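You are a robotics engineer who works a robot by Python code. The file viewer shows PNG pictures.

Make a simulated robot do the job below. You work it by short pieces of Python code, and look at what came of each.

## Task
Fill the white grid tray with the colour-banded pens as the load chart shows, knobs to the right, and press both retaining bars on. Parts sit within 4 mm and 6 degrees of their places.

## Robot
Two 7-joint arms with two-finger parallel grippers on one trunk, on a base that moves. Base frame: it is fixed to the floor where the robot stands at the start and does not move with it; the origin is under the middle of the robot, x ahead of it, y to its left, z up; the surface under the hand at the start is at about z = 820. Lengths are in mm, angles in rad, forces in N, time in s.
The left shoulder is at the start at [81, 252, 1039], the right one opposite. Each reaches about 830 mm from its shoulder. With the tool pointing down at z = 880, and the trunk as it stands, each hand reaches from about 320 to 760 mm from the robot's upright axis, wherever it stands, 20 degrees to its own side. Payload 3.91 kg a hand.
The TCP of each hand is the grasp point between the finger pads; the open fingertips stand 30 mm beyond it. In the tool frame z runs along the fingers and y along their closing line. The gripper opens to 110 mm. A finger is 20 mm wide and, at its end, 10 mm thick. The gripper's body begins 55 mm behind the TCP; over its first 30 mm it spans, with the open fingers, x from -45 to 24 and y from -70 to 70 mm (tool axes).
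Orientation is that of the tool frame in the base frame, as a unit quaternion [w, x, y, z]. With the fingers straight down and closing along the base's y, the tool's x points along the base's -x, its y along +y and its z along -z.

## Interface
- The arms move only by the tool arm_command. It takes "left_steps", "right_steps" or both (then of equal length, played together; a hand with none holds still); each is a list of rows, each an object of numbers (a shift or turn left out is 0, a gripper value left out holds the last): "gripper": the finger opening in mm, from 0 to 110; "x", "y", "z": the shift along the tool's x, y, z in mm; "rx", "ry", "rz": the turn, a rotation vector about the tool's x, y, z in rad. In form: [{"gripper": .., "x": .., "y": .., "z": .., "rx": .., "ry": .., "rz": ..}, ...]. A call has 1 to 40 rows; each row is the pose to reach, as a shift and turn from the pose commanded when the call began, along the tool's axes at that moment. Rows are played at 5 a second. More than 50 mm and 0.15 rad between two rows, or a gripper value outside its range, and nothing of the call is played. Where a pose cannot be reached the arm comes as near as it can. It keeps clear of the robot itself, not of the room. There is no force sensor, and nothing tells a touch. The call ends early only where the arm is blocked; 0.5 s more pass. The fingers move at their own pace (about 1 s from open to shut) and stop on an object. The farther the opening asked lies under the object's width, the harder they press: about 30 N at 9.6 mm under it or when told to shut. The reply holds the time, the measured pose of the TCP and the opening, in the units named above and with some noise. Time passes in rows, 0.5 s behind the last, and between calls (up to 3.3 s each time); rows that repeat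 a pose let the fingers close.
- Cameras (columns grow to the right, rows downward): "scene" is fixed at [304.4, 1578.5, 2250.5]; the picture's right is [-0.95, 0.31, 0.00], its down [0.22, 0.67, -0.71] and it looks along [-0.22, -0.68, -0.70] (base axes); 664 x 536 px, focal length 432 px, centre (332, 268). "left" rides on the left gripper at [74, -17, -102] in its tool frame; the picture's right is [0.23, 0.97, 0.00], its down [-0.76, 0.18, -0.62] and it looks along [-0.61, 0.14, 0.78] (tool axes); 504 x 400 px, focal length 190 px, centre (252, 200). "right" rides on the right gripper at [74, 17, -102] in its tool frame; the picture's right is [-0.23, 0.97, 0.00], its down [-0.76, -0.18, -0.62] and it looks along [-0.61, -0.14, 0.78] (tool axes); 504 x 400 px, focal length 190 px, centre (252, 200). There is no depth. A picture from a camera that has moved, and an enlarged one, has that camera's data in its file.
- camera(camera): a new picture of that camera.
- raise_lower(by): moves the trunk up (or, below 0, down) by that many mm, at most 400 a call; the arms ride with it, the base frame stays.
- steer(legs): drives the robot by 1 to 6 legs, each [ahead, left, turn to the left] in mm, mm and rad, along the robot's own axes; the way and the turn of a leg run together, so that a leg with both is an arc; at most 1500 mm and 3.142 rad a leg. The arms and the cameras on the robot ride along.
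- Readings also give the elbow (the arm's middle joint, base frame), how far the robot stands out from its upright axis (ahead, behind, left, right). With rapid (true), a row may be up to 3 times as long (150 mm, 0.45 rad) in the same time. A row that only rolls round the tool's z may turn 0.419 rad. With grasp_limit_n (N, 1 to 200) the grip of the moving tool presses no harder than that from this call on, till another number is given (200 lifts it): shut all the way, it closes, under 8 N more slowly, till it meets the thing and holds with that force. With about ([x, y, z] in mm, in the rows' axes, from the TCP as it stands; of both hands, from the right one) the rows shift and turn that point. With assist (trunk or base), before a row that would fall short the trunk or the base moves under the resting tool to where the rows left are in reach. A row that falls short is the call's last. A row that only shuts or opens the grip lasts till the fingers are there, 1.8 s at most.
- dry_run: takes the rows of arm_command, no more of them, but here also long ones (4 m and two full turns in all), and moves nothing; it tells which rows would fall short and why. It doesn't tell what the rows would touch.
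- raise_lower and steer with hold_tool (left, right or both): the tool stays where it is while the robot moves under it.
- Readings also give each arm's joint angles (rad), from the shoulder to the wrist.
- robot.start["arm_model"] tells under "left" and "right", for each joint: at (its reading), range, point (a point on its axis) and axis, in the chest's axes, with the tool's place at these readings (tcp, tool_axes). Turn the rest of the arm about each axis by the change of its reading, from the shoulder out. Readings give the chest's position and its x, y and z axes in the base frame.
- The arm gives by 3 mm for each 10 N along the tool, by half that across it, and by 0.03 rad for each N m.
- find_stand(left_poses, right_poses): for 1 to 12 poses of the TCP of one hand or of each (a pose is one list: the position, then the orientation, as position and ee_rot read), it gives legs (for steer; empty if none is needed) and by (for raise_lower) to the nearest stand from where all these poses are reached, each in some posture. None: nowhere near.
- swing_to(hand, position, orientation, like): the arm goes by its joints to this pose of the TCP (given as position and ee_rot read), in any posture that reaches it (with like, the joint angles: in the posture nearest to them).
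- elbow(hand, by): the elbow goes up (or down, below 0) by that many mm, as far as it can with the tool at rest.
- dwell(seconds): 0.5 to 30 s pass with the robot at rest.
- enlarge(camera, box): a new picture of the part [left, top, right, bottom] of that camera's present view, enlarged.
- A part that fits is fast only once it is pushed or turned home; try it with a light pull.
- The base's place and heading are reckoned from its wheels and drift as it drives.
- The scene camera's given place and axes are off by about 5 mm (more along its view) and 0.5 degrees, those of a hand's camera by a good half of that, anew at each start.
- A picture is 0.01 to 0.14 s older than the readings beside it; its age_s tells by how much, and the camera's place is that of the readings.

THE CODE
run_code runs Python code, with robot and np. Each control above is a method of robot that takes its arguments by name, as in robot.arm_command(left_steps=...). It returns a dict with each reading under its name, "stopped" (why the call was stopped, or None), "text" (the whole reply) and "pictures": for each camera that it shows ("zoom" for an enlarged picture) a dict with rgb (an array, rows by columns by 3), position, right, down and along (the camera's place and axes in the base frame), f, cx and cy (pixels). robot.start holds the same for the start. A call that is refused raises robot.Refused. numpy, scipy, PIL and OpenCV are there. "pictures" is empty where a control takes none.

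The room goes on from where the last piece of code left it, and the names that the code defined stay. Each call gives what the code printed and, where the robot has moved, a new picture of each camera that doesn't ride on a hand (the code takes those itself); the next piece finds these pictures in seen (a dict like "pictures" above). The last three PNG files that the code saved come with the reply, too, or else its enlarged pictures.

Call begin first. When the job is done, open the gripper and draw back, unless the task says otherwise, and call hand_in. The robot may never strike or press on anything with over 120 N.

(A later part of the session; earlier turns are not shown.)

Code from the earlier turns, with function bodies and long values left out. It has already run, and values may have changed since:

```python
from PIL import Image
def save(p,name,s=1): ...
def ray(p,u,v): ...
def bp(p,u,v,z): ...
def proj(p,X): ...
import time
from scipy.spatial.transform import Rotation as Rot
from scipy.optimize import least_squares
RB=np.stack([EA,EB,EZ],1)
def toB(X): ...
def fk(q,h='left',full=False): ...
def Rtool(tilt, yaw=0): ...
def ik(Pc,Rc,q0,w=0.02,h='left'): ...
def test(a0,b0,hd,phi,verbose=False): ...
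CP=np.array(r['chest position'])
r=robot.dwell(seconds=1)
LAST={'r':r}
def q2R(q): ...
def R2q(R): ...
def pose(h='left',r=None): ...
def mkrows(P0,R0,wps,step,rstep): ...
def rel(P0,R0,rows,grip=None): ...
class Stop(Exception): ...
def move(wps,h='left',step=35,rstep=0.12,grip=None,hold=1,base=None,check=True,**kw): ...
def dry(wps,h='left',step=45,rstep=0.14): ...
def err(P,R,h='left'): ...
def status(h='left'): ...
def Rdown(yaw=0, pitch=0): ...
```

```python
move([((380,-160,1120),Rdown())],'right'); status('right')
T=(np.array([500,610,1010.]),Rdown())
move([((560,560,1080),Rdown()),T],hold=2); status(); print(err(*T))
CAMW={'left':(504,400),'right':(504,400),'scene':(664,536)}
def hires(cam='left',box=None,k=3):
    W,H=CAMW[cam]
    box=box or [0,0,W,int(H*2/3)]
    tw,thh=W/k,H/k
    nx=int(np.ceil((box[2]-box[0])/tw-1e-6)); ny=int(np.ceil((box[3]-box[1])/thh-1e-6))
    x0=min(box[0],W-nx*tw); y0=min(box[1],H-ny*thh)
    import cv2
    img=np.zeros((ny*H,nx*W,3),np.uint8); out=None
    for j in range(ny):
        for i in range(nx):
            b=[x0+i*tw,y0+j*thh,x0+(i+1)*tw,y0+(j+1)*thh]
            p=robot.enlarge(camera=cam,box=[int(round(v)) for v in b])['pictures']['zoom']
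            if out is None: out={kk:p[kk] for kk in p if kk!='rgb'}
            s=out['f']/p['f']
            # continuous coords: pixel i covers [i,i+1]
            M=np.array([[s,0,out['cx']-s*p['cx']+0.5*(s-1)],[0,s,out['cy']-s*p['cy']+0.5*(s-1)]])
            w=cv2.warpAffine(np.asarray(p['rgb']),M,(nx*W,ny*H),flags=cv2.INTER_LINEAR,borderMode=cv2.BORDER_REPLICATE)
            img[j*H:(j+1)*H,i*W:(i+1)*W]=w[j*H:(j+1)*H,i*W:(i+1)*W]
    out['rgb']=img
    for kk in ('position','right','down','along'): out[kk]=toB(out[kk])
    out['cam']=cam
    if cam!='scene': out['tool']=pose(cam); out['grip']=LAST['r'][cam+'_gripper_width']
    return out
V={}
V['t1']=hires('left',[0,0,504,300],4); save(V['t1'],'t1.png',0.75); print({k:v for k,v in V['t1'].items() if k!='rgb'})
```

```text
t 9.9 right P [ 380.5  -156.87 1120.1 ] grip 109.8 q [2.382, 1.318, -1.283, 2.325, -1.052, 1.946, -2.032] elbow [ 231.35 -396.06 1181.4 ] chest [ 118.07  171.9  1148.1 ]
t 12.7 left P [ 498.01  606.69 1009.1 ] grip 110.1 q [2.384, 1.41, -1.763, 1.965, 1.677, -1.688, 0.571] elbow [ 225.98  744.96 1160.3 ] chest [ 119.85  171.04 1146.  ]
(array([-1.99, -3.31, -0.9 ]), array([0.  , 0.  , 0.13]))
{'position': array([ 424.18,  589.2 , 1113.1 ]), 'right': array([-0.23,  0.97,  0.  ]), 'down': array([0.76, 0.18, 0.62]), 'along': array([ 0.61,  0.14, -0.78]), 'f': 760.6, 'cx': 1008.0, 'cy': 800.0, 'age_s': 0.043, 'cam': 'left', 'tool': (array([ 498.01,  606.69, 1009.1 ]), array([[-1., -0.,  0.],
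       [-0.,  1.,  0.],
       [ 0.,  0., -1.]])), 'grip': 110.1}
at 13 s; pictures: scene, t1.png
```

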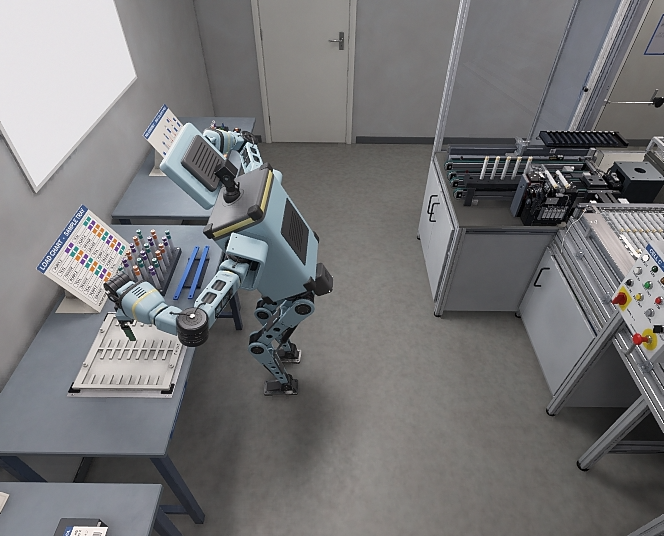

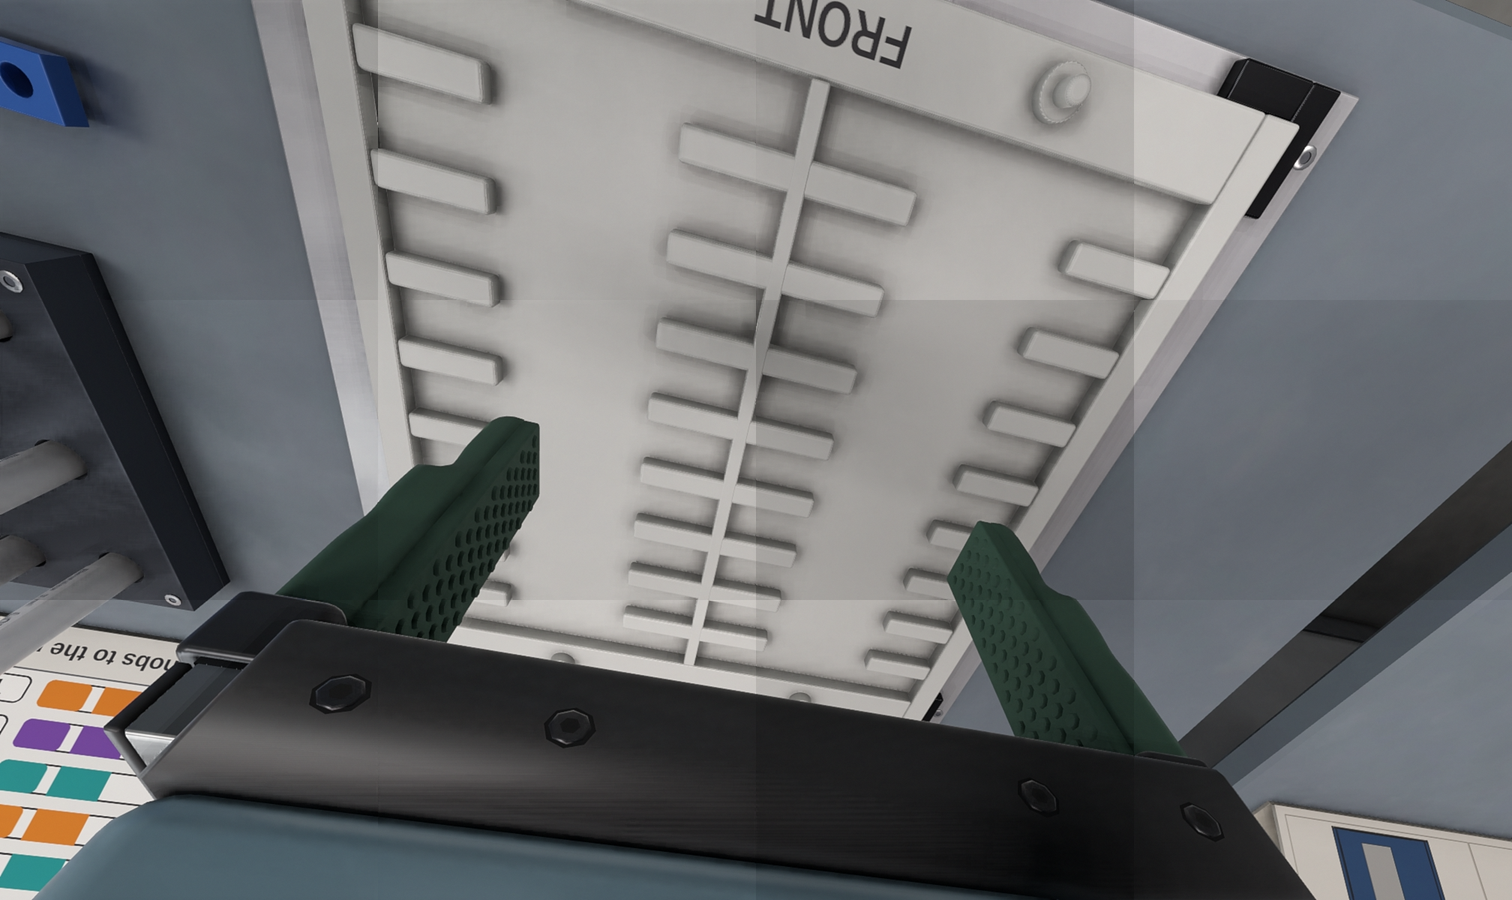

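```python
import cv2
r=robot.dwell(seconds=1); LAST['r']=r; print(err(*T))
def go(P,R,h='left',tol=0.5,n=3,**kw):
    move([(P,R)],h,hold=2,**kw)
    for i in range(n):
        e,a=err(P,R,h)
        if np.abs(e).max()<tol and np.abs(a).max()<0.25: break
        move([(P,R)],h,hold=2)
    return err(P,R,h)
def ortho(p,z,a0,a1,b0,b1,s=3,grid=10,name=None):
    # picture: up=+a, left=+b
    A=a1-(np.arange(int((a1-a0)*s))+0.5)/s; B=b1-(np.arange(int((b1-b0)*s))+0.5)/s
    AA,BB=np.meshgrid(A,B,indexing='ij'); X=np.stack([AA,BB,np.full_like(AA,z)],-1)
    uv=(proj(p,X)-0.5).astype(np.float32)
    im=cv2.remap(np.asarray(p['rgb']),uv[...,0],uv[...,1],cv2.INTER_CUBIC)
    if grid:
        im=im.copy(); ov=im.copy()
        for a in np.arange(np.ceil(a0/grid)*grid,a1,grid):
            y=int(round((a1-a)*s-0.5)); cv2.line(ov,(0,y),(im.shape[1],y),(255,0,0),1)
            cv2.putText(im,'%d'%a,(2,y-2),0,0.4,(255,255,0),1);cv2.putText(ov,'%d'%a,(2,y-2),0,0.4,(255,255,0),1)
        for b in np.arange(np.ceil(b0/grid)*grid,b1,grid):
            x=int(round((b1-b)*s-0.5)); cv2.line(ov,(x,0),(x,im.shape[0]),(255,0,0),1)
            cv2.putText(im,'%d'%b,(x+2,12),0,0.4,(255,255,0),1);cv2.putText(ov,'%d'%b,(x+2,12),0,0.4,(255,255,0),1)
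        im=cv2.addWeighted(im,0.7,ov,0.3,0)
    if name: Image.fromarray(im).save(name)
    return im
print(go((590,625,1020),Rdown(0,0.35),grip=110)); status()
V['t2']=hires('left',[0,0,504,300],4); save(V['t2'],'t2.png',0.75)
print(go((570,600,1000),Rdown(np.pi/2,0.2))); status()
V['t3']=hires('left',[0,0,504,300],4); save(V['t3'],'t3.png',0.75)
```

```text
(array([-1.96, -3.09, -0.5 ]), array([0.  , 0.  , 0.13]))
(array([-0.59,  0.36,  2.8 ]), array([-0.17,  0.12,  0.32]))
t 16.9 left P [ 589.41  625.36 1022.8 ] grip 110.1 q [2.307, 0.97, -1.817, 1.243, 1.822, -1.937, 0.293] elbow [ 350.02  679.26 1185.9 ] chest [ 119.22  170.71 1145.8 ]
(array([ 1.35, -0.21, -0.1 ]), array([0.48, 0.26, 0.41]))
t 22.3 left P [571.35 599.79 999.9 ] grip 110.1 q [2.293, 1.236, -1.78, 1.623, 1.84, -1.538, 1.972] elbow [ 275.62  726.41 1172.7 ] chest [ 117.95  171.02 1151.  ]
at 22 s; pictures: scene, t2.png, t3.png
```

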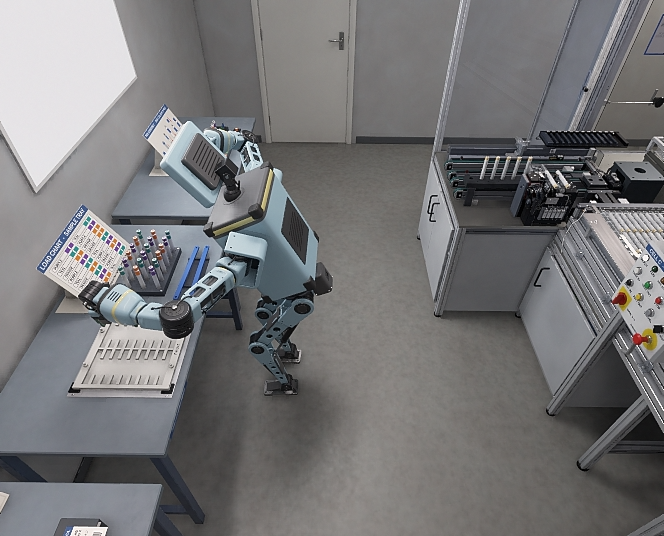

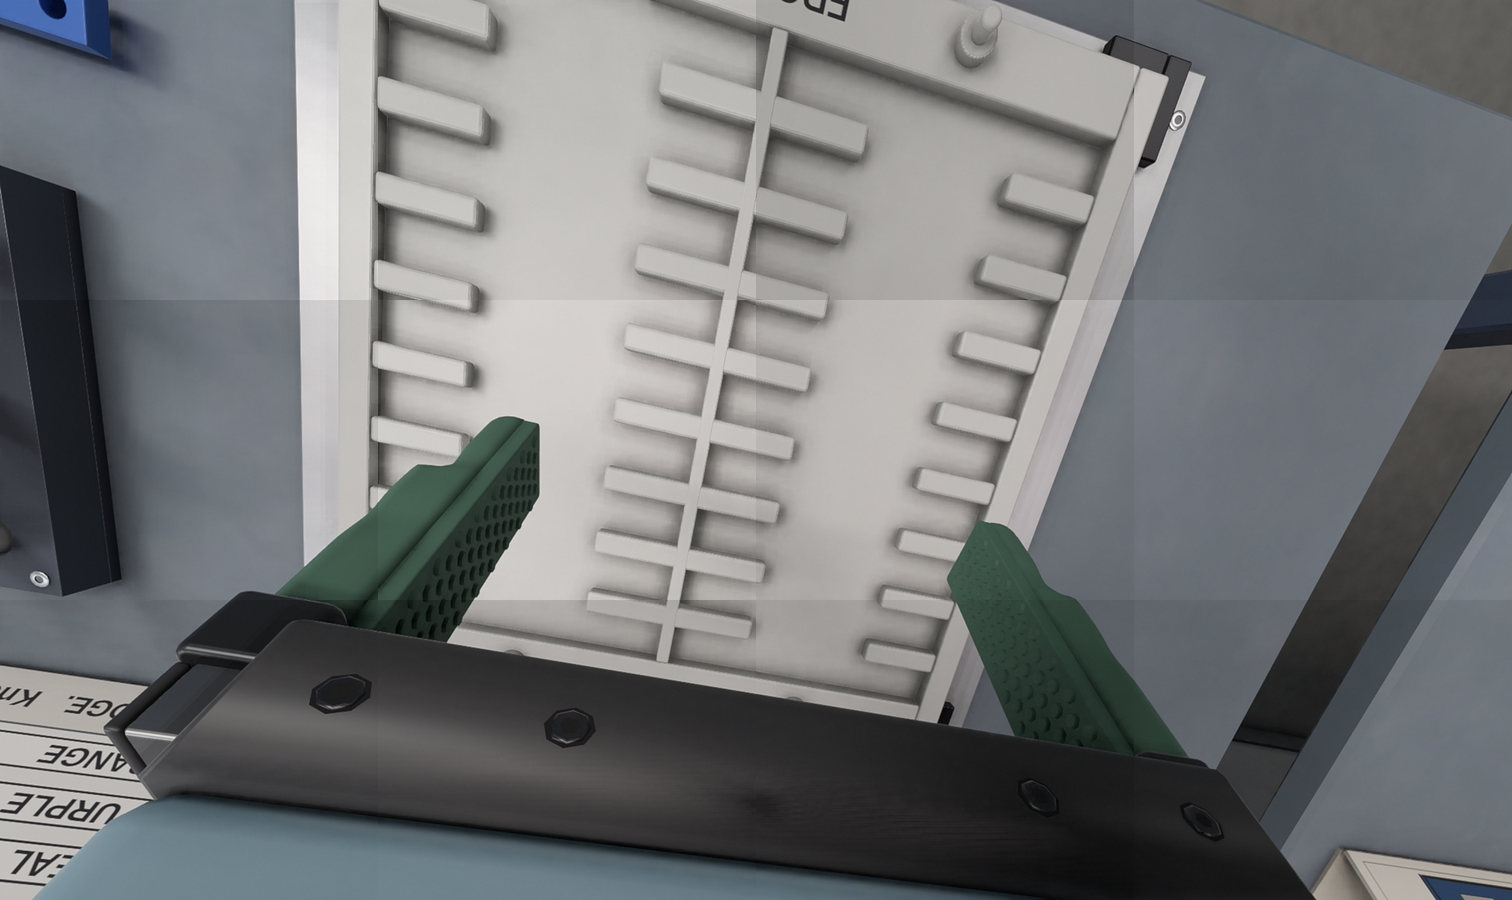

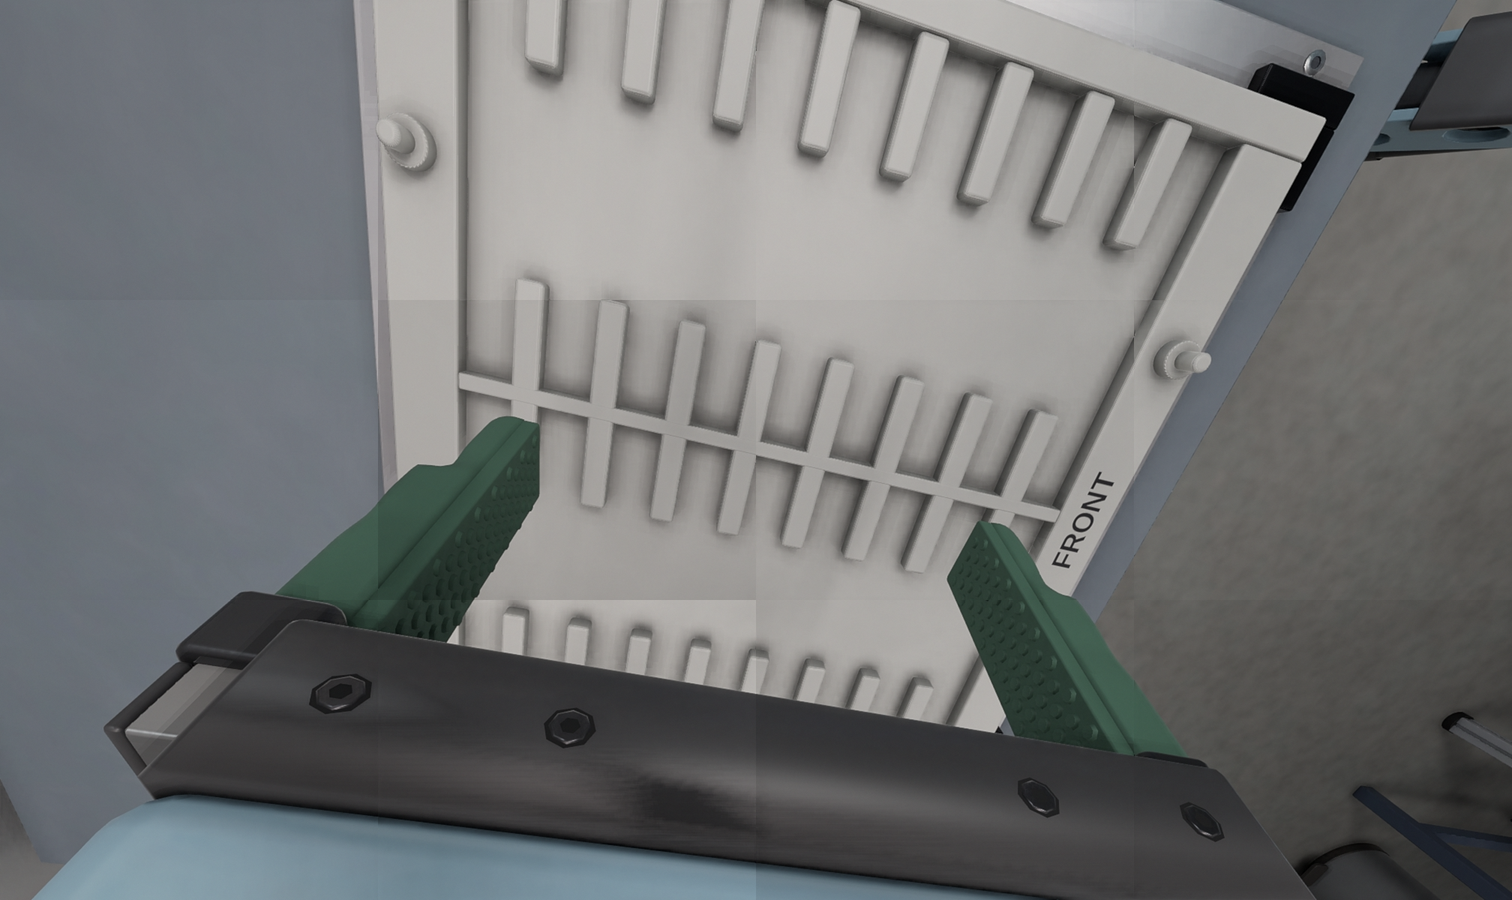

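```python
def dwell(s=0.5):
    LAST['r']=robot.dwell(seconds=s)
def pp(tag):
    p,Rm=pose(); print(tag,LAST['r']['t'],p,np.degrees(Rot.from_matrix(Rm@Rdown(np.pi/2,0.2).T).as_rotvec()),toB(LAST['r']['chest position']),toB(LAST['r']['left_elbow']))
pp('now')
for i in range(3): dwell(); pp('dwell')
for i in range(3):
    LAST['r']=robot.arm_command(left_steps=[{}]*2); pp('zero')
for i in range(3):
    LAST['r']=robot.arm_command(left_steps=[{'y':1.0}]*2); pp('y+1')
for i in range(3):
    LAST['r']=robot.arm_command(left_steps=[{'y':-1.0}]*2); pp('y-1')
for i in range(2): dwell(); pp('dwell')
LAST['r']=robot.arm_command(left_steps=[{'y':20},{'y':40},{'y':40}]); pp('y+40')
for i in range(2): dwell(); pp('dwell')
LAST['r']=robot.arm_command(left_steps=[{'y':-20},{'y':-40},{'y':-40}]); pp('y-40')
for i in range(2): dwell(); pp('dwell')
```

```text
now 22.3 [571.35 599.79 999.9 ] [0.48 0.26 0.41] [ 117.95  171.02 1151.  ] [ 275.62  726.41 1172.7 ]
dwell 22.8 [571.39 599.7  999.8 ] [0.48 0.26 0.41] [ 117.95  171.02 1151.  ] [ 273.01  724.45 1172.3 ]
dwell 23.3 [571.39 599.7  999.7 ] [0.48 0.26 0.41] [ 117.95  171.02 1151.  ] [ 273.01  724.45 1172.3 ]
dwell 23.8 [571.39 599.7  999.8 ] [0.48 0.26 0.41] [ 117.95  171.02 1151.  ] [ 273.01  724.45 1172.3 ]
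zero 24.3 [571.39 599.7  999.8 ] [0.48 0.26 0.41] [ 117.95  171.02 1151.  ] [ 273.01  724.45 1172.3 ]
zero 24.8 [571.39 599.7  999.8 ] [0.48 0.26 0.41] [ 117.95  171.02 1151.  ] [ 273.01  724.45 1172.3 ]
zero 25.3 [571.39 599.7  999.8 ] [0.48 0.26 0.41] [ 117.95  171.02 1151.  ] [ 273.01  724.45 1172.3 ]
y+1 25.8 [ 570.15  600.22 1000.5 ] [0.48 0.26 0.41] [ 117.95  171.02 1151.  ] [ 276.5   726.61 1174.  ]
y+1 26.3 [ 570.68  598.08 1000.9 ] [0.48 0.26 0.41] [ 117.95  171.02 1151.  ] [ 276.5   726.61 1174.  ]
y+1 26.9 [ 567.8   598.14 1001.2 ] [0.48 0.26 0.41] [ 117.95  171.02 1151.  ] [ 275.    728.21 1172.7 ]
y-1 27.3 [ 569.85  598.96 1000.3 ] [0.38 0.33 0.4 ] [ 118.04  171.05 1151.  ] [ 277.31  725.51 1175.2 ]
y-1 27.9 [ 571.33  599.25 1001.2 ] [0.48 0.26 0.41] [ 118.04  171.05 1151.  ] [ 275.47  725.62 1172.  ]
y-1 28.3 [ 572.85  598.51 1001.  ] [0.48 0.26 0.41] [ 118.04  171.05 1151.  ] [ 276.21  724.39 1176.4 ]
dwell 28.8 [ 572.85  598.51 1001.  ] [0.48 0.26 0.41] [ 117.95  171.02 1151.  ] [ 276.21  724.39 1176.4 ]
dwell 29.3 [ 572.85  598.51 1001.  ] [0.48 0.26 0.41] [ 117.95  171.02 1151.  ] [ 276.21  724.39 1176.4 ]
y+40 30.3 [ 531.71  598.2  1001.5 ] [0.03 0.02 0.43] [ 118.14  171.08 1150.9 ] [ 238.98  741.29 1167.1 ]
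dwell 30.8 [ 531.62  598.17 1001.5 ] [-0.07  0.09  0.43] [ 118.04  171.05 1151.  ] [ 238.98  741.29 1167.1 ]
dwell 31.3 [ 531.62  598.17 1001.5 ] [-0.07  0.09  0.43] [ 117.95  171.02 1151.  ] [ 238.98  741.29 1167.1 ]
y-40 32.2 [ 569.44  598.6  1002.5 ] [-0.01  0.17  0.33] [ 117.73  171.05 1151.  ] [ 275.73  728.24 1170.  ]
dwell 32.7 [ 569.53  598.64 1002.4 ] [-0.07  0.08  0.34] [ 117.95  171.02 1151.  ] [ 275.73  728.24 1170.  ]
dwell 33.2 [ 569.53  598.64 1002.4 ] [-0.07  0.08  0.34] [ 117.95  171.02 1151.  ] [ 275.73  728.24 1170.  ]
at 33 s; pictures: scene
```

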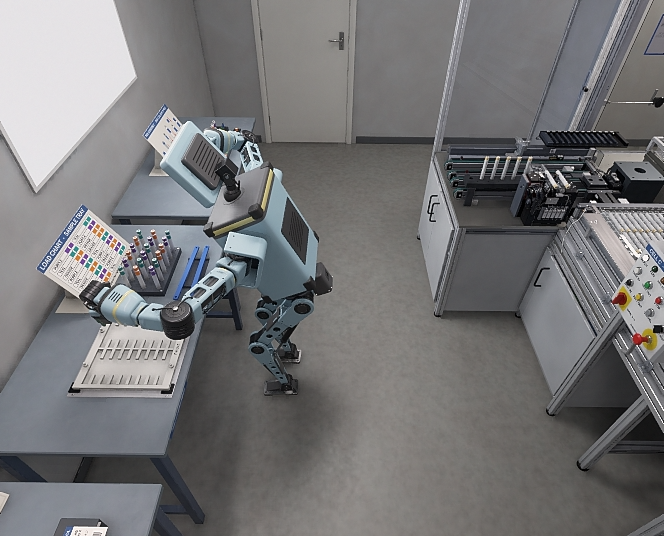

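```python
def tri(obs):
    A=np.zeros((3,3));b=np.zeros(3);L=[]
    for p,u,v in obs:
        o,d=ray(p,u,v); M=np.eye(3)-np.outer(d,d); A+=M;b+=M@o;L.append((M,o))
    X=np.linalg.solve(A,b); return X,np.array([np.linalg.norm(M@(X-o)) for M,o in L])
def T3(*l,s=0.75): return tri([(V[n],u/s,v/s) for n,u,v in l])
print('rib front',T3(('t1',820,82),('t2',779,31),('t3',1058,516)))
print('rib back',T3(('t1',689,663),('t2',663,661),('t3',460,380)))
print('pin FL',T3(('t1',1071,90),('t2',992,14)))
print('corner FL',T3(('t1',1298,126),('t2',1167,76)))
print('screw FL',T3(('t1',1305,157),('t2',1177,120)))
print('rack screw',T3(('t1',173,600),('t2',39,579)))
CMD={'left':pose('left'),'right':pose('right')}
RES=[]
def move(wps,h='left',step=35,rstep=0.12,grip=None,hold=1,check=True,**kw):
    P0,R0=CMD[h]
    rows=mkrows(P0,R0,wps,step,rstep); rows+= [rows[-1]]*hold
    while rows:
        part,rows=rows[:40],rows[40:]
        r=robot.arm_command(**{h+'_steps':rel(P0,R0,part,grip)},**kw); LAST['r']=r
        if r['stopped']:
            print('STOPPED',r['text']); CMD[h]=pose(h)
            if check: raise Stop(r['stopped'])
            return r
        P0,R0=part[-1]; CMD[h]=(P0,R0)
    e,a=err(P0,R0,h); RES.append((h,P0,R0,e,a))
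    return e,a
def dry(wps,h='left',step=45,rstep=0.14):
    P0,R0=CMD[h]; rows=mkrows(P0,R0,wps,step,rstep)
    return robot.dry_run(**{h+'_steps':rel(P0,R0,rows[:40])})['text']
ortho(V['t3'],845,360,760,410,810,s=2.5,grid=20,name='o3.png');
ortho(V['t2'],845,360,760,410,810,s=2.5,grid=20,name='o2.png');
```

```text
rib front (array([402.19, 607.43, 839.88]), array([0.25, 1.83, 1.96]))
rib back (array([700.45, 608.02, 838.12]), array([0.92, 1.47, 2.02]))
pin FL (array([385.94, 689.78, 857.48]), array([0.88, 0.88]))
corner FL (array([373.02, 783.53, 837.63]), array([0.74, 0.74]))
screw FL (array([377.27, 806.13, 820.56]), array([0.79, 0.79]))
rack screw (array([707.28, 304.05, 849.86]), array([0.7, 0.7]))
at 33 s; pictures: o3.png, o2.png
```

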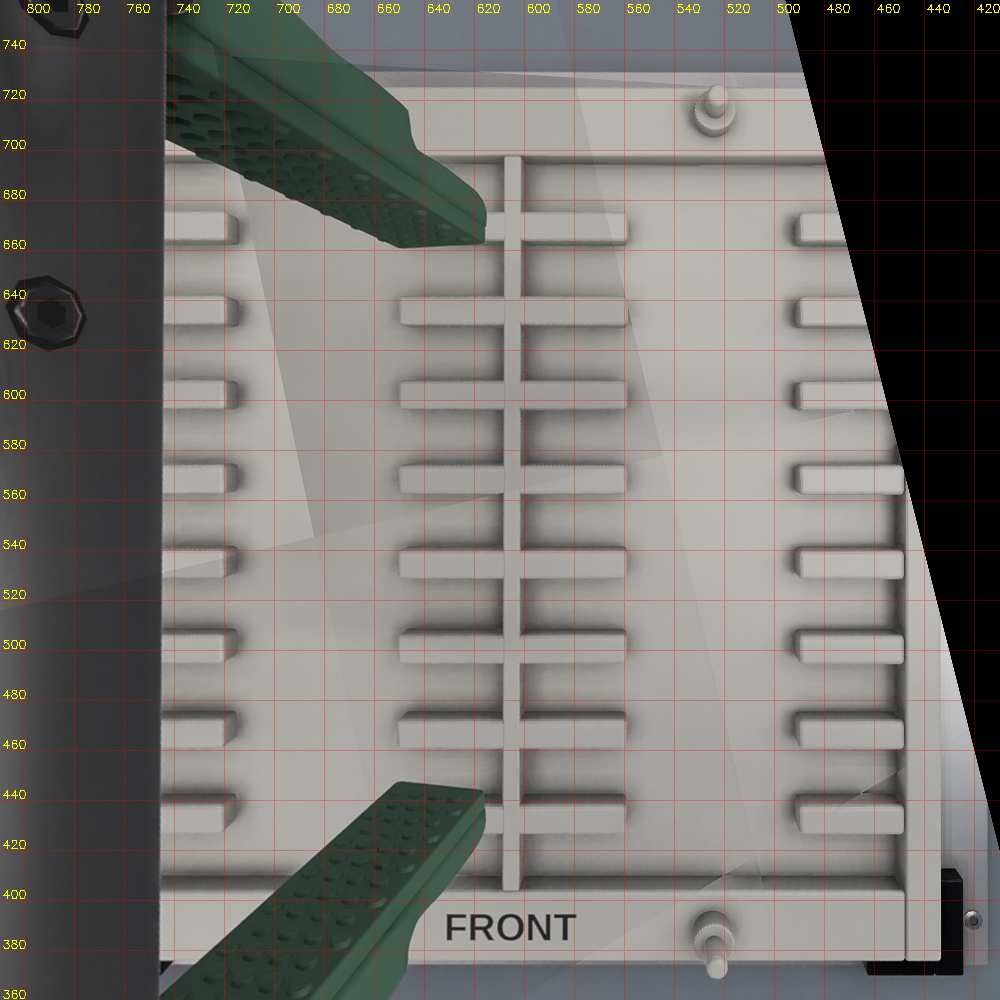

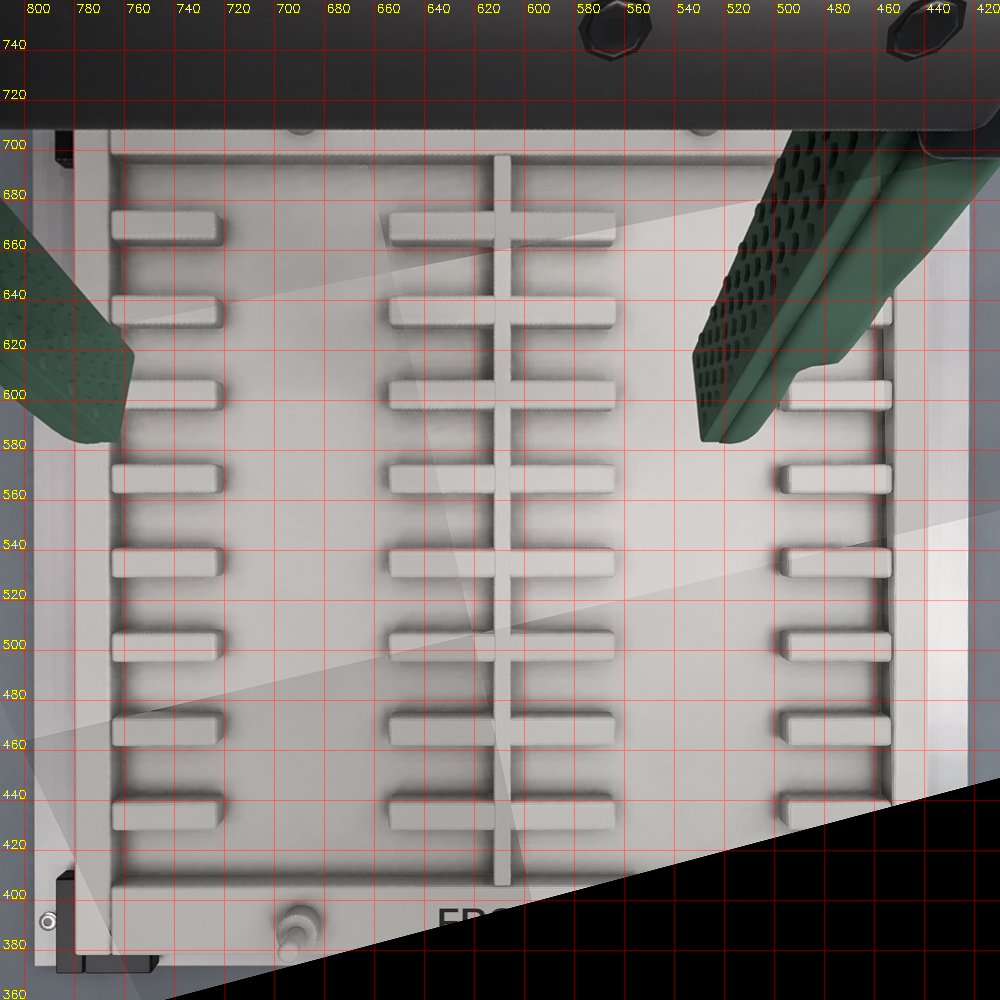

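```python
t0=time.time()
CAL=[]
def Rg(yaw,pitch=0,roll=0): return Rdown(yaw,pitch)@Rot.from_rotvec([roll,0,0]).as_matrix()
poses=[((540,590,950),Rg(np.pi/2,0)),((620,540,930),Rg(np.pi/2,-0.15)),((480,640,930),Rg(np.pi/2,0.1,0.2)),((560,660,960),Rg(1.9,0.2,-0.2)),
 ((560,620,980),Rg(0.9,0.0,0)),((530,610,940),Rg(0.4,0.2,0.2)),((540,600,950),Rg(0,-0.1,0)),((560,640,960),Rg(-0.7,0.1,-0.1)),((550,620,970),Rg(-1.57,0.0,0)),((520,640,940),Rg(-1.57,0.25,0.1)),((560,620,960),Rg(-2.3,0.1,0.0)),((580,620,960),Rg(-1.1,0.3,0.0))]
for P,R in poses:
    d=dry([(P,R)])
    if d!='every row is in reach': print(P,d); continue
    e=move([(P,R)],hold=3); 
    p=hires('left',[0,0,504,266],3); p['cmd']=CMD['left']; p['q']=LAST['r']['left_joint angles']; CAL.append(p); print(P,e,p['q'],round(time.time()-t0))
Image.fromarray(np.vstack([np.hstack([cv2.resize(p['rgb'],(504,267),interpolation=cv2.INTER_AREA) for p in CAL[i:i+3]]) for i in range(0,len(CAL)//3*3,3)])).save('cal.png')
```

```text
(540, 590, 950) (array([ 2.26,  0.3 , -3.6 ]), array([ 0.09, -0.07, -0.06])) [2.21, 1.267, -1.827, 1.84, 1.604, -1.484, 2.147] 3
(620, 540, 930) (array([ 2.41,  0.27, -2.3 ]), array([ 0.12, -0.02, -0.02])) [2.201, 0.934, -1.888, 1.593, 1.546, -1.48, 2.236] 6
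(480, 640, 930) (array([ 0.93, -0.59, -0.7 ]), array([ 0.06,  0.11, -0.32])) [2.187, 1.628, -1.822, 2.039, 1.529, -1.274, 2.002] 9
(560, 660, 960) (array([ 1.92,  1.59, -1.8 ]), array([ 0.14, -0.11, -0.09])) [2.162, 1.239, -1.78, 1.389, 1.894, -1.59, 2.032] 12
(560, 620, 980) (array([ 3.21,  1.  , -3.  ]), array([ 0.16, -0.03, -0.05])) [2.232, 1.251, -1.763, 1.7, 1.634, -1.569, 1.351] 17
(530, 610, 940) (array([ 1.18,  0.5 , -1.1 ]), array([ 0.3 , -0.27, -0.19])) [2.087, 1.316, -1.742, 1.663, 1.855, -1.475, 0.747] 21
(540, 600, 950) (array([ 1.49,  1.46, -3.1 ]), array([0.24, 0.07, 0.11])) [2.11, 1.337, -1.717, 1.888, 1.517, -1.429, 0.567] 24
(560, 640, 960) (array([ 0.96,  0.74, -2.8 ]), array([ 0.22, -0.01, -0.11])) [2.168, 1.241, -1.768, 1.709, 1.487, -1.585, -0.229] 27
(550, 620, 970) (array([ 2.53,  0.07, -1.3 ]), array([ 0.07,  0.09, -0.26])) [2.128, 1.278, -1.696, 1.735, 1.6, -1.553, -1.108] 30
(520, 640, 940) (array([ 1.63, -0.22, -3.6 ]), array([ 0.15, -0.07, -0.01])) [2.089, 1.271, -1.765, 1.824, 1.403, -1.67, -0.991] 33
(560, 620, 960) (array([ 1.85,  0.95, -4.5 ]), array([ 0.43,  0.06, -0.1 ])) [2.108, 1.267, -1.714, 1.77, 1.489, -1.499, -1.784] 36
(580, 620, 960) (array([ 3.39,  0.75, -2.8 ]), array([ 0.2 , -0.03, -0.2 ])) [2.147, 1.061, -1.784, 1.581, 1.468, -1.726, -0.585] 40
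at 56 s; pictures: scene, cal.png
```

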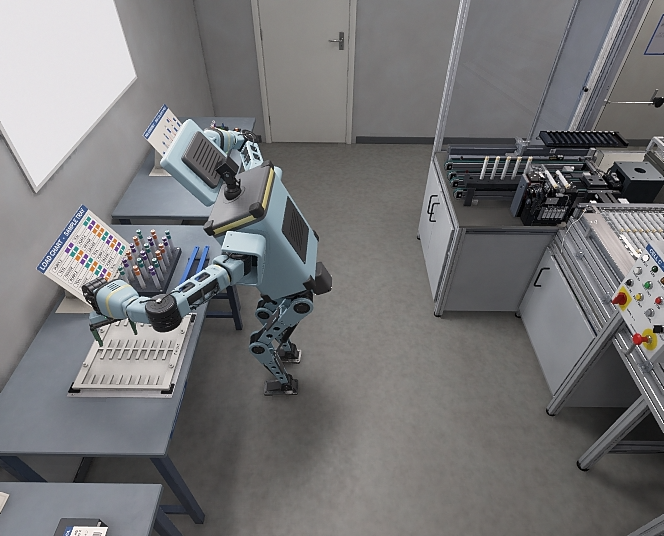

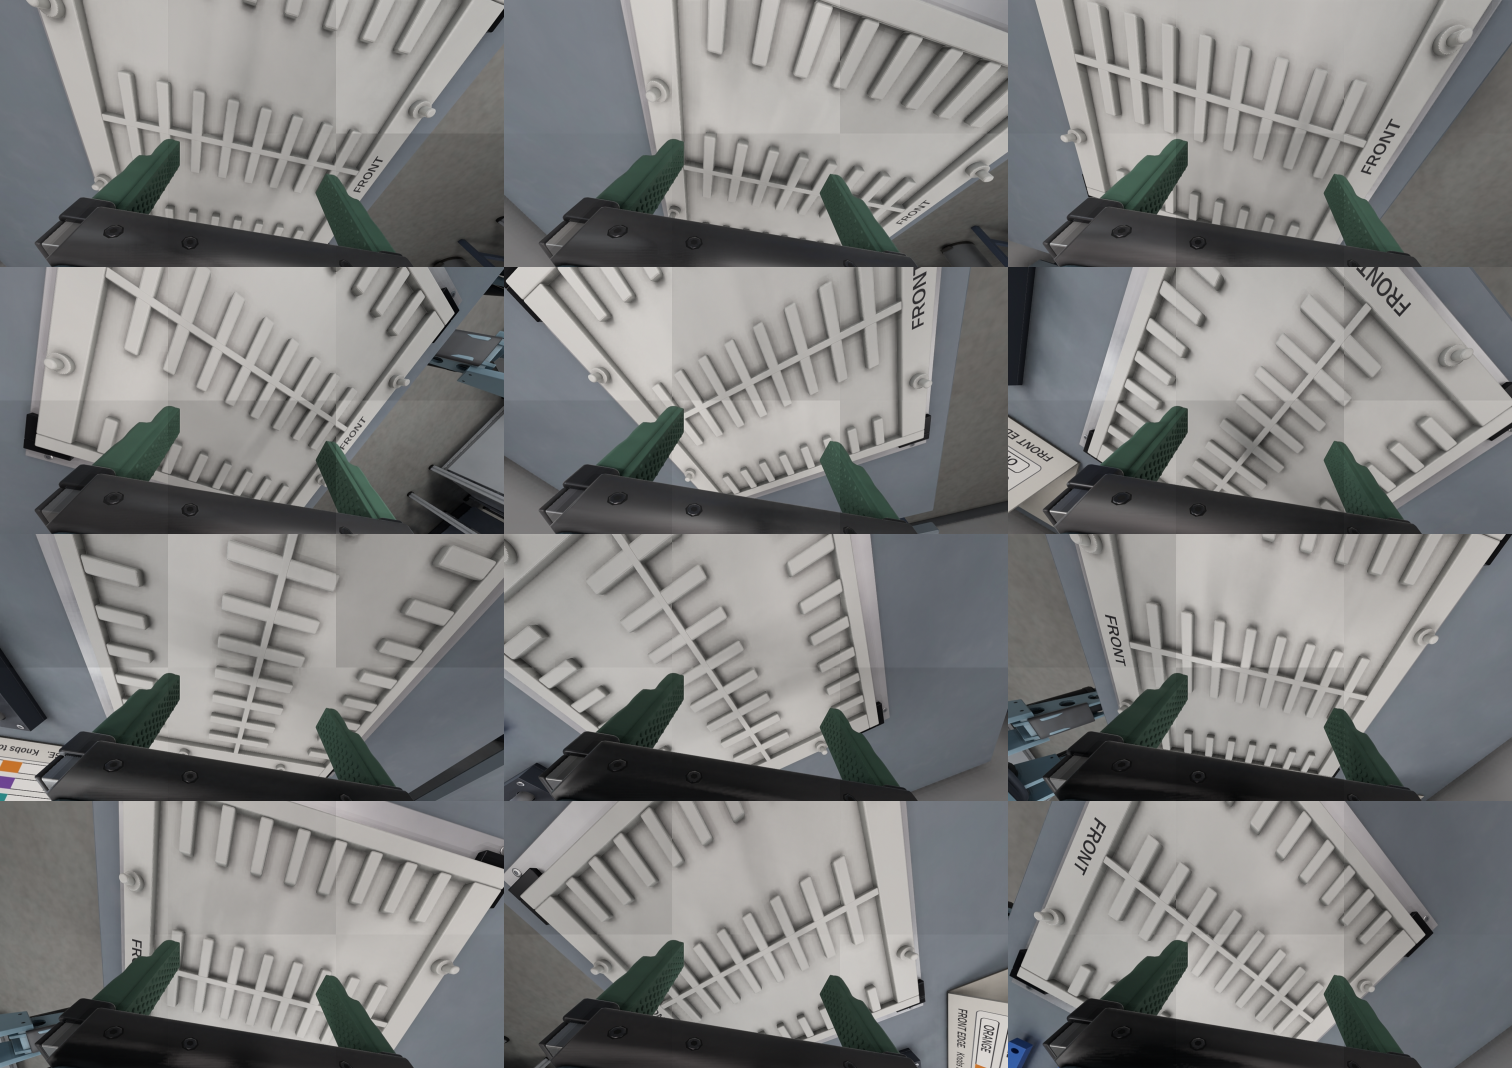

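```python
from scipy.ndimage import map_coordinates, gaussian_filter
TP=dict(pitch=34.3,hw=5.7,vi=46.0,vo=117.5,ve=159.5,rib=3.3,ui=149.5)
TO=np.array([551.5,607.5,839.0]); TYAW=0.0
def tray_pts(TP):
    X=[];N=[];K=[]
    for k in range(8):
        u=(k-3.5)*TP['pitch']
        for sv in (-1,1):
            for su in (-1,1):
                for v in np.r_[np.linspace(12,42,6),np.linspace(122,150,6)]:
                    X.append((u+su*TP['hw'],sv*v,0));N.append((su,0,0));K.append(0)
            for du in (-3,-1,1,3):
                X.append((u+du,sv*TP['vi'],0));N.append((0,sv,0));K.append(1)
                X.append((u+du,sv*TP['vo'],0));N.append((0,-sv,0));K.append(2)
    for k in range(9):
        for du in (-6,-2,2,6):
            for sv in (-1,1):
                X.append(((k-4)*TP['pitch']+du,sv*TP['rib'],0));N.append((0,sv,0));K.append(3)
    return np.array(X,float),np.array(N,float),np.array(K)
def camRT(p):
    R=np.stack([p['right'],p['down'],p['along']],1); U,_,Vt=np.linalg.svd(R); return np.array(p['position'],float),U@Vt
def withpose(p,C,R):
    q=dict(p); q['position']=C; q['right'],q['down'],q['along']=R[:,0],R[:,1],R[:,2]; return q
def prep(p):
    if 'g' not in p:
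        rgb=np.asarray(p['rgb']).astype(np.float32); g=rgb.mean(2); p['g']=gaussian_filter(np.log(g+10),0.8)
        sat=(rgb.max(2)-rgb.min(2))/(g+10)
        bad=((gaussian_filter(sat,1)>0.16)|(g<70)).astype(np.uint8)
        bad=cv2.morphologyEx(bad,cv2.MORPH_OPEN,np.ones((5,5)))
        bad=cv2.dilate(bad,np.ones((15,15)))
        H,W=g.shape
        for x in range(504,W,504): bad[:,x-3:x+3]=1
        for y in range(400,H,400): bad[y-3:y+3]=1
        # gripper body
        yy,xx=np.mgrid[:H,:W]; un=(xx-p['cx'])/p['f']*190.1+252; vn=(yy-p['cy'])/p['f']*190.1+200
        if p['cam']=='left': bad[vn>203+(un-100)*0.165]=1
        p['bad']=bad
    return p
def search(p,X,N,rng,n=41,extra=None):
    t=np.linspace(-rng,rng,n); S=X[:,None]+N[:,None]*t[None,:,None]
    uv=proj(p,S)-0.5; H,W=p['g'].shape
    ok=((uv[...,0]>2)&(uv[...,0]<W-3)&(uv[...,1]>2)&(uv[...,1]<H-3)).all(1)&(((X-p['position'])@p['along'])>30)
    g=map_coordinates(p['g'],[uv[...,1],uv[...,0]],order=1,mode='nearest')
    b=map_coordinates(p['bad'],[uv[...,1],uv[...,0]],order=0,mode='nearest').any(1)
    d=-np.gradient(g,t,axis=1); i=d[:,1:-1].argmax(1)+1; ii=np.arange(len(X))
    y0,y1,y2=d[ii,i-1],d[ii,i],d[ii,i+1]; off=np.clip(0.5*(y0-y2)/(y0-2*y1+y2-1e-9),-1,1)
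    tt=t[i]+off*(t[1]-t[0])
    ok&=~b&(y1>0.03)
    return tt,ok,y1
def trayW(X): return X@Rot.from_rotvec([0,0,TYAW]).as_matrix().T+TO
def fitcam(p,rngs=(6,4,2.5,1.5,1.2),prior=None):
    prep(p); C,R=camRT(p); C0,R0=C.copy(),R.copy()
    X,N,K=tray_pts(TP); X=trayW(X); N=N@Rot.from_rotvec([0,0,TYAW]).as_matrix().T
    for rg in rngs:
        q=withpose(p,C,R); tt,ok,st=search(q,X,N,rg)
        uv=proj(q,X[ok]+N[ok]*tt[ok,None]); dc=np.c_[(uv[:,0]-p['cx'])/p['f'],(uv[:,1]-p['cy'])/p['f'],np.ones(len(uv))]
        def f(x):
            Rn=Rot.from_rotvec(x[3:]/200).as_matrix()@R; Cn=C+x[:3]; D=dc@Rn.T
            Y=Cn+D*((X[ok,2]-Cn[2])/D[:,2])[:,None]
            res=((Y-X[ok])*N[ok]).sum(1)
            if prior: res=np.r_[res,(Cn-C0)*prior,Rot.from_matrix(Rn@R0.T).as_rotvec()*200*prior]
            return res
        s=least_squares(f,np.zeros(6),loss='cauchy',f_scale=rg/5)
        C=C+s.x[:3]; R=Rot.from_rotvec(s.x[3:]/200).as_matrix()@R
    q=withpose(p,C,R); q['fit']=(s.fun[:ok.sum()],ok); return q
ALL=CAL+[V['t1'],V['t2'],V['t3']]
for it in range(3):
    FIT=[fitcam(p) for p in ALL]
    X,N,K=tray_pts(TP)
    for kk,nm,sg in [(0,'hw',1),(1,'vi',1),(2,'vo',-1),(3,'rib',1)]:
        rr=np.concatenate([q['fit'][0][K[q['fit'][1]]==kk] for q in FIT]); TP[nm]+=sg*np.median(rr)
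    print(TP)
for p,q in zip(ALL,FIT): print(q['fit'][1].sum(),np.median(np.abs(q['fit'][0])).round(3),q['position']-p['position'],np.degrees(Rot.from_matrix(camRT(q)[1]@camRT(p)[1].T).as_rotvec()))
```

```text
{'pitch': 34.3, 'hw': np.float64(5.728219742653448), 'vi': np.float64(46.09319058458175), 'vo': np.float64(117.04833882181083), 've': 159.5, 'rib': np.float64(3.429597469479222), 'ui': 149.5}
{'pitch': 34.3, 'hw': np.float64(5.732001625352962), 'vi': np.float64(46.08524276577509), 'vo': np.float64(116.83698530474635), 've': 159.5, 'rib': np.float64(3.4434746373229244), 'ui': 149.5}
{'pitch': 34.3, 'hw': np.float64(5.728248654909987), 'vi': np.float64(46.07024328824423), 'vo': np.float64(116.73037073497363), 've': 159.5, 'rib': np.float64(3.4434228569437435), 'ui': 149.5}
356 0.185 [ 0.24  2.26 -2.23] [ 0.16 -0.32 -0.11]
327 0.247 [-1.49  0.44 -1.13] [-0.12 -0.43 -0.09]
360 0.161 [ 0.07  2.45 -1.42] [ 0.07 -0.14 -0.04]
397 0.141 [-2.05  3.   -0.64] [ 0.01 -0.56 -0.  ]
437 0.157 [ 0.64  3.   -0.25] [-0.31 -0.1  -0.09]
363 0.136 [ 2.06  0.6  -1.45] [-0.15  0.12 -0.04]
398 0.23 [3.04 0.27 0.54] [-0.2   0.41 -0.11]
381 0.122 [ 1.68 -2.04 -1.89] [-0.01  0.21  0.03]
376 0.155 [ 0.04 -2.14 -0.13] [0.09 0.38 0.03]
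331 0.154 [-1.38 -2.14 -1.7 ] [ 0.13  0.28 -0.11]
372 0.163 [-2.09 -0.47 -1.31] [ 0.25  0.15 -0.08]
385 0.109 [-0.22 -2.14 -1.77] [0.08 0.06 0.01]
480 0.178 [ 2.92  0.51 -1.53] [-0.21  0.32  0.01]
507 0.146 [ 0.64 -0.88 -0.25] [-0.12  0.12  0.03]
468 0.157 [-1.11  0.56 -1.73] [ 0.21 -0.41  0.05]
at 56 s; pictures: none, as the robot has not moved
```

```python
XS=[(p['tool'][1].T@(camRT(p)[0]-p['tool'][0]),p['tool'][1].T@camRT(p)[1]) for p in ALL]
X0t=np.mean([x[0] for x in XS],0); X0R=Rot.from_matrix([x[1] for x in XS]).mean().as_matrix(); print(X0t,np.std([x[0] for x in XS],0))
def solve(key,idx,off=False):
    def f(x):
        Xt=X0t+x[:3]; XR=Rot.from_rotvec(x[3:6]/200).as_matrix()@X0R
        Rw=Rot.from_rotvec([x[11]/200*off,x[12]/200*off,x[9]/200]).as_matrix(); s=1+x[10]/200
        out=[]
        for i in idx:
            P,R=ALL[i][key]; C,Rc=camRT(FIT[i])
            C=TO+x[6:9]+s*Rw@(C-TO); Rc=Rw@Rc
            Rt=Rc@XR.T; Pt=C-Rt@Xt
            out.append(np.r_[Pt-P,Rot.from_matrix(Rt@R.T).as_rotvec()*300])
        return np.r_[np.ravel(out),x[11:13]*0.01]
    s=least_squares(f,np.zeros(13)); res=s.fun[:-2].reshape(-1,6)
    sd=np.sqrt(np.diag(np.linalg.inv(s.jac.T@s.jac)))*res.std()
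    print(key,'dX',s.x[:3],np.degrees(s.x[3:6]/200),'tray',TO+s.x[6:9],'yaw',np.degrees(s.x[9]/200),'pitch',TP['pitch']*(1+s.x[10]/200),'tilt',np.degrees(s.x[11:]/200)); print(' sd',sd); print(' rms',res.std(0))
    return s.x,res
xm,rm=solve('tool',range(15)); xc,rc=solve('cmd',range(12)); print(rc); xc2,rc2=solve('cmd',range(12),True)
```

```text
[  73.89  -17.49 -103.07] [1.31 1.31 0.96]
tool dX [-2.7  -0.34  4.29] [ 0.28  0.1  -0.23] tray [550.84 606.78 836.85] yaw 0.2872759192173737 pitch 34.11331546273463 tilt [0. 0.]
 sd [ 0.42  0.27  1.32  0.12  0.11  0.52  0.18  0.19  1.03  0.52  0.72 65.16 65.16]
 rms [0.65 0.65 0.73 0.63 0.65 0.48]
cmd dX [-2.85  0.19  3.12] [0.22 0.12 0.16] tray [548.77 606.19 841.65] yaw -0.002535336301857186 pitch 33.936546095163415 tilt [0. 0.]
 sd [ 0.62  0.39  1.99  0.18  0.16  0.76  0.26  0.28  1.54  0.76  1.17 85.14 85.14]
 rms [0.51 0.84 0.73 0.62 0.98 0.43]
[[-0.83 -1.78 -0.57  1.72 -0.43 -0.06]
 [-0.66 -0.22 -0.35  0.45 -1.64  0.01]
 [ 0.8  -0.9   1.6   1.4   0.86 -0.4 ]
 [-0.64  1.48  0.44  1.76 -1.3   0.94]
 [ 0.65  0.87  0.39  0.06  0.12 -0.39]
 [ 0.39 -0.53  0.27  2.54 -0.53 -0.  ]
 [ 0.4   0.71  0.24  1.39  1.91  0.41]
 [-0.36 -0.35 -0.55  1.43 -0.37  0.16]
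 [-0.01  0.02  0.47  0.75  1.22 -0.85]
 [ 0.17  0.03 -0.98  1.02 -0.33  0.31]
 [-0.16  0.76 -1.2   1.31  0.61 -0.02]
 [ 0.26 -0.1   0.24  1.27  0.21 -0.24]]
cmd dX [-2.89  0.24  3.12] [0.29 0.13 0.12] tray [548.8  605.7  841.67] yaw 0.04494140632885266 pitch 33.93520351967387 tilt [-0.25 -0.01]
 sd [0.51 0.32 1.65 0.15 0.14 0.64 0.23 0.24 1.27 0.64 0.97 0.14 0.14]
 rms [0.51 0.88 0.72 0.66 0.89 0.43]
at 56 s; pictures: none, as the robot has not moved
```

```python
def zoom(cam,box):
    p=robot.enlarge(camera=cam,box=[int(round(v)) for v in box])['pictures']['zoom']; p=dict(p)
    for kk in ('position','right','down','along'): p[kk]=toB(p[kk])
    p['cam']=cam
    if cam!='scene': p['tool']=pose(cam); p['grip']=LAST['r'][cam+'_gripper_width']; p['cmd']=CMD[cam]
    return p
def grip(w,h='left',n=2,**kw):
    LAST['r']=robot.arm_command(**{h+'_steps':[{'gripper':float(w)}]*n},**kw)
    if LAST['r']['stopped']: print(LAST['r']['text'])
    return LAST['r'][h+'_gripper_width']
move([((560,560,960),Rg(np.pi/2,0))])
def toolcam(p,Xt,XR): return withpose(p,Xt,XR)
Xt=X0t+np.array([-2.8,-0.1,3.4]); XR=Rot.from_rotvec(np.radians([0.25,0.11,-0.05])).as_matrix()@X0R
FG=[]
nomcam=dict(position=Xt,right=XR[:,0],down=XR[:,1],along=XR[:,2],f=190.1,cx=252,cy=200)
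tiles=[]
for w in (110,60,20):
    g=grip(w); row=[]
    for s in (-1,1):
        c=proj(nomcam,np.array([0,s*(w/2+3),24.]))
        p=zoom('left',[c[0]-42,c[1]-33,c[0]+42,c[1]+34]); FG.append((w,g,s,p))
        im=np.array(p['rgb']).copy(); q=toolcam(p,Xt,XR)
        for x in (-10,10):
            for zz in (30,20,10):
                u,v=proj(q,np.array([x,s*g/2,zz])); cv2.circle(im,(int(u),int(v)),2,(255,0,0),-1)
        row.append(im)
    tiles.append(np.vstack(row)); print(w,g)
Image.fromarray(np.hstack(tiles)).save('f.png')
```

```text
110 110.1
60 59.7
20 19.7
at 64 s; pictures: scene, f.png
```

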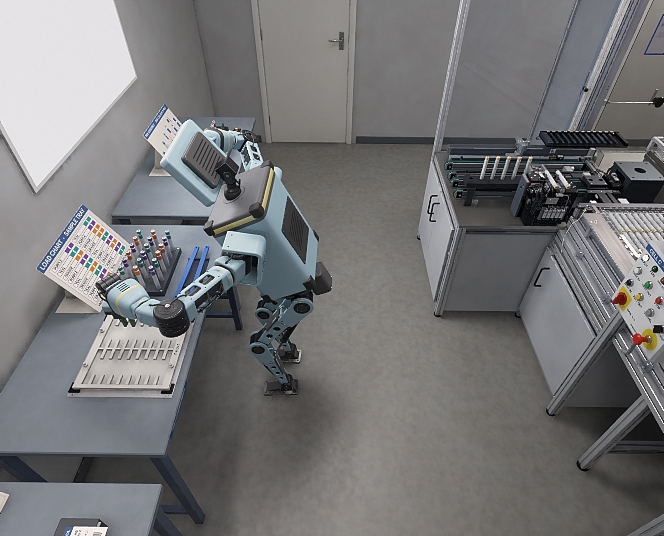

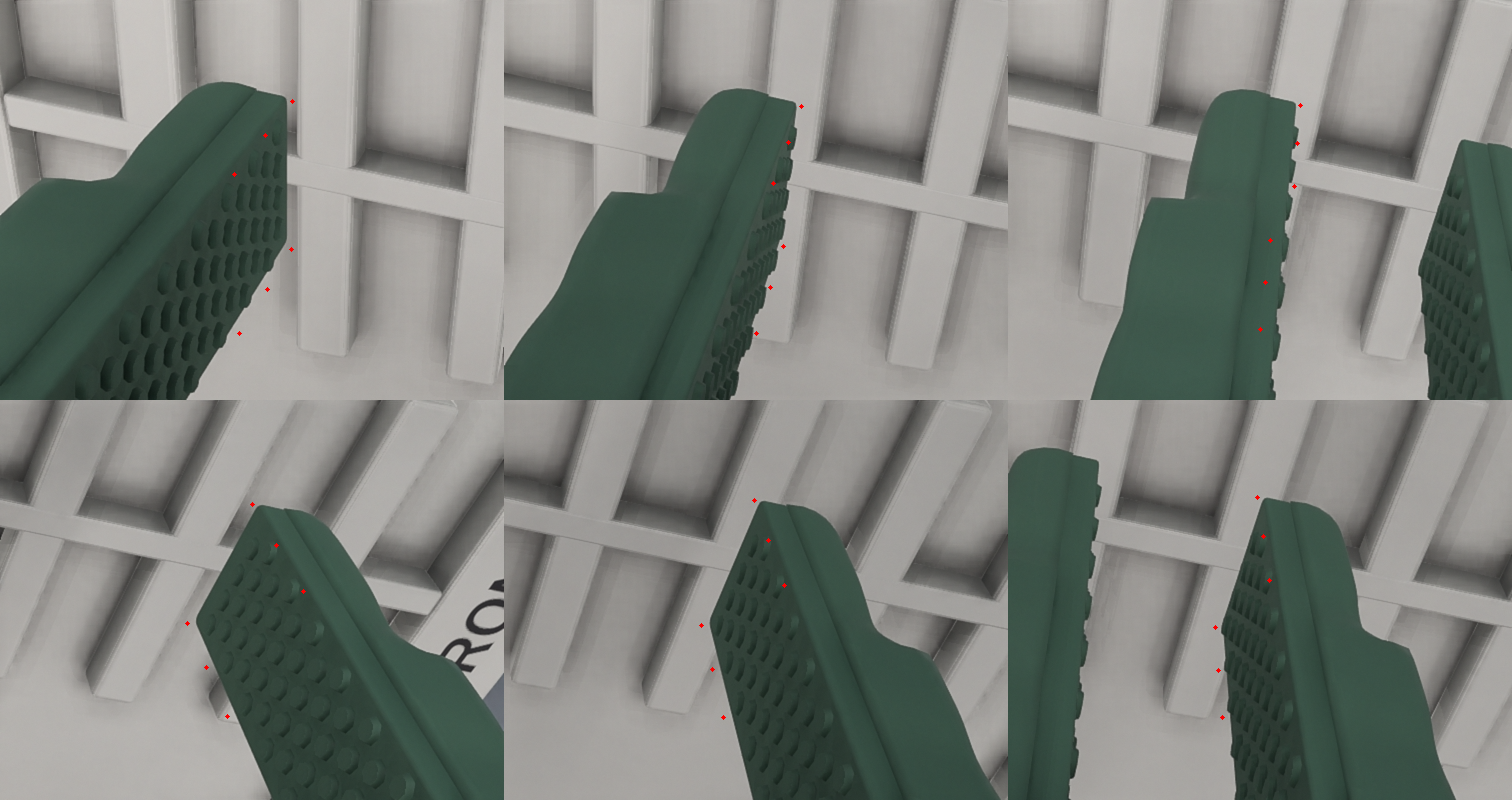

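```python
obs={(0,'f'):(286,96),(2,'f'):(291,102),(4,'f'):(287,102),(0,'b'):(287,241),(1,'f'):(260,105),(3,'f'):(258,101),(5,'f'):(258,98),(1,'b'):(197,221),(3,'b'):(206,222),(5,'b'):(214,226)}
def f(x):
    out=[]
    for (i,c),uv in obs.items():
        w,g,s,p=FG[i]; q=toolcam(p,Xt,XR)
        X=np.array([x[0]+(x[3] if c=='f' else -x[3]),x[1]+s*(g/2+x[4]),x[2]])
        out+=list(proj(q,X)-uv)
    return out
s=least_squares(f,[0,0,30,10,0.5]); print(s.x,np.abs(s.fun).max(),np.sqrt(np.diag(np.linalg.inv(s.jac.T@s.jac))))
grip(110)
print(dry([((560,520,1080),Rg(np.pi/2,0)),((600,260,1090),Rg(0,0.2))]))
```

```text
[ 0.54  0.1  29.99  9.75  0.84] 1.9031927020261037 [0.16 0.05 0.29 0.05 0.09]
every row is in reach
at 65 s; pictures: scene
```

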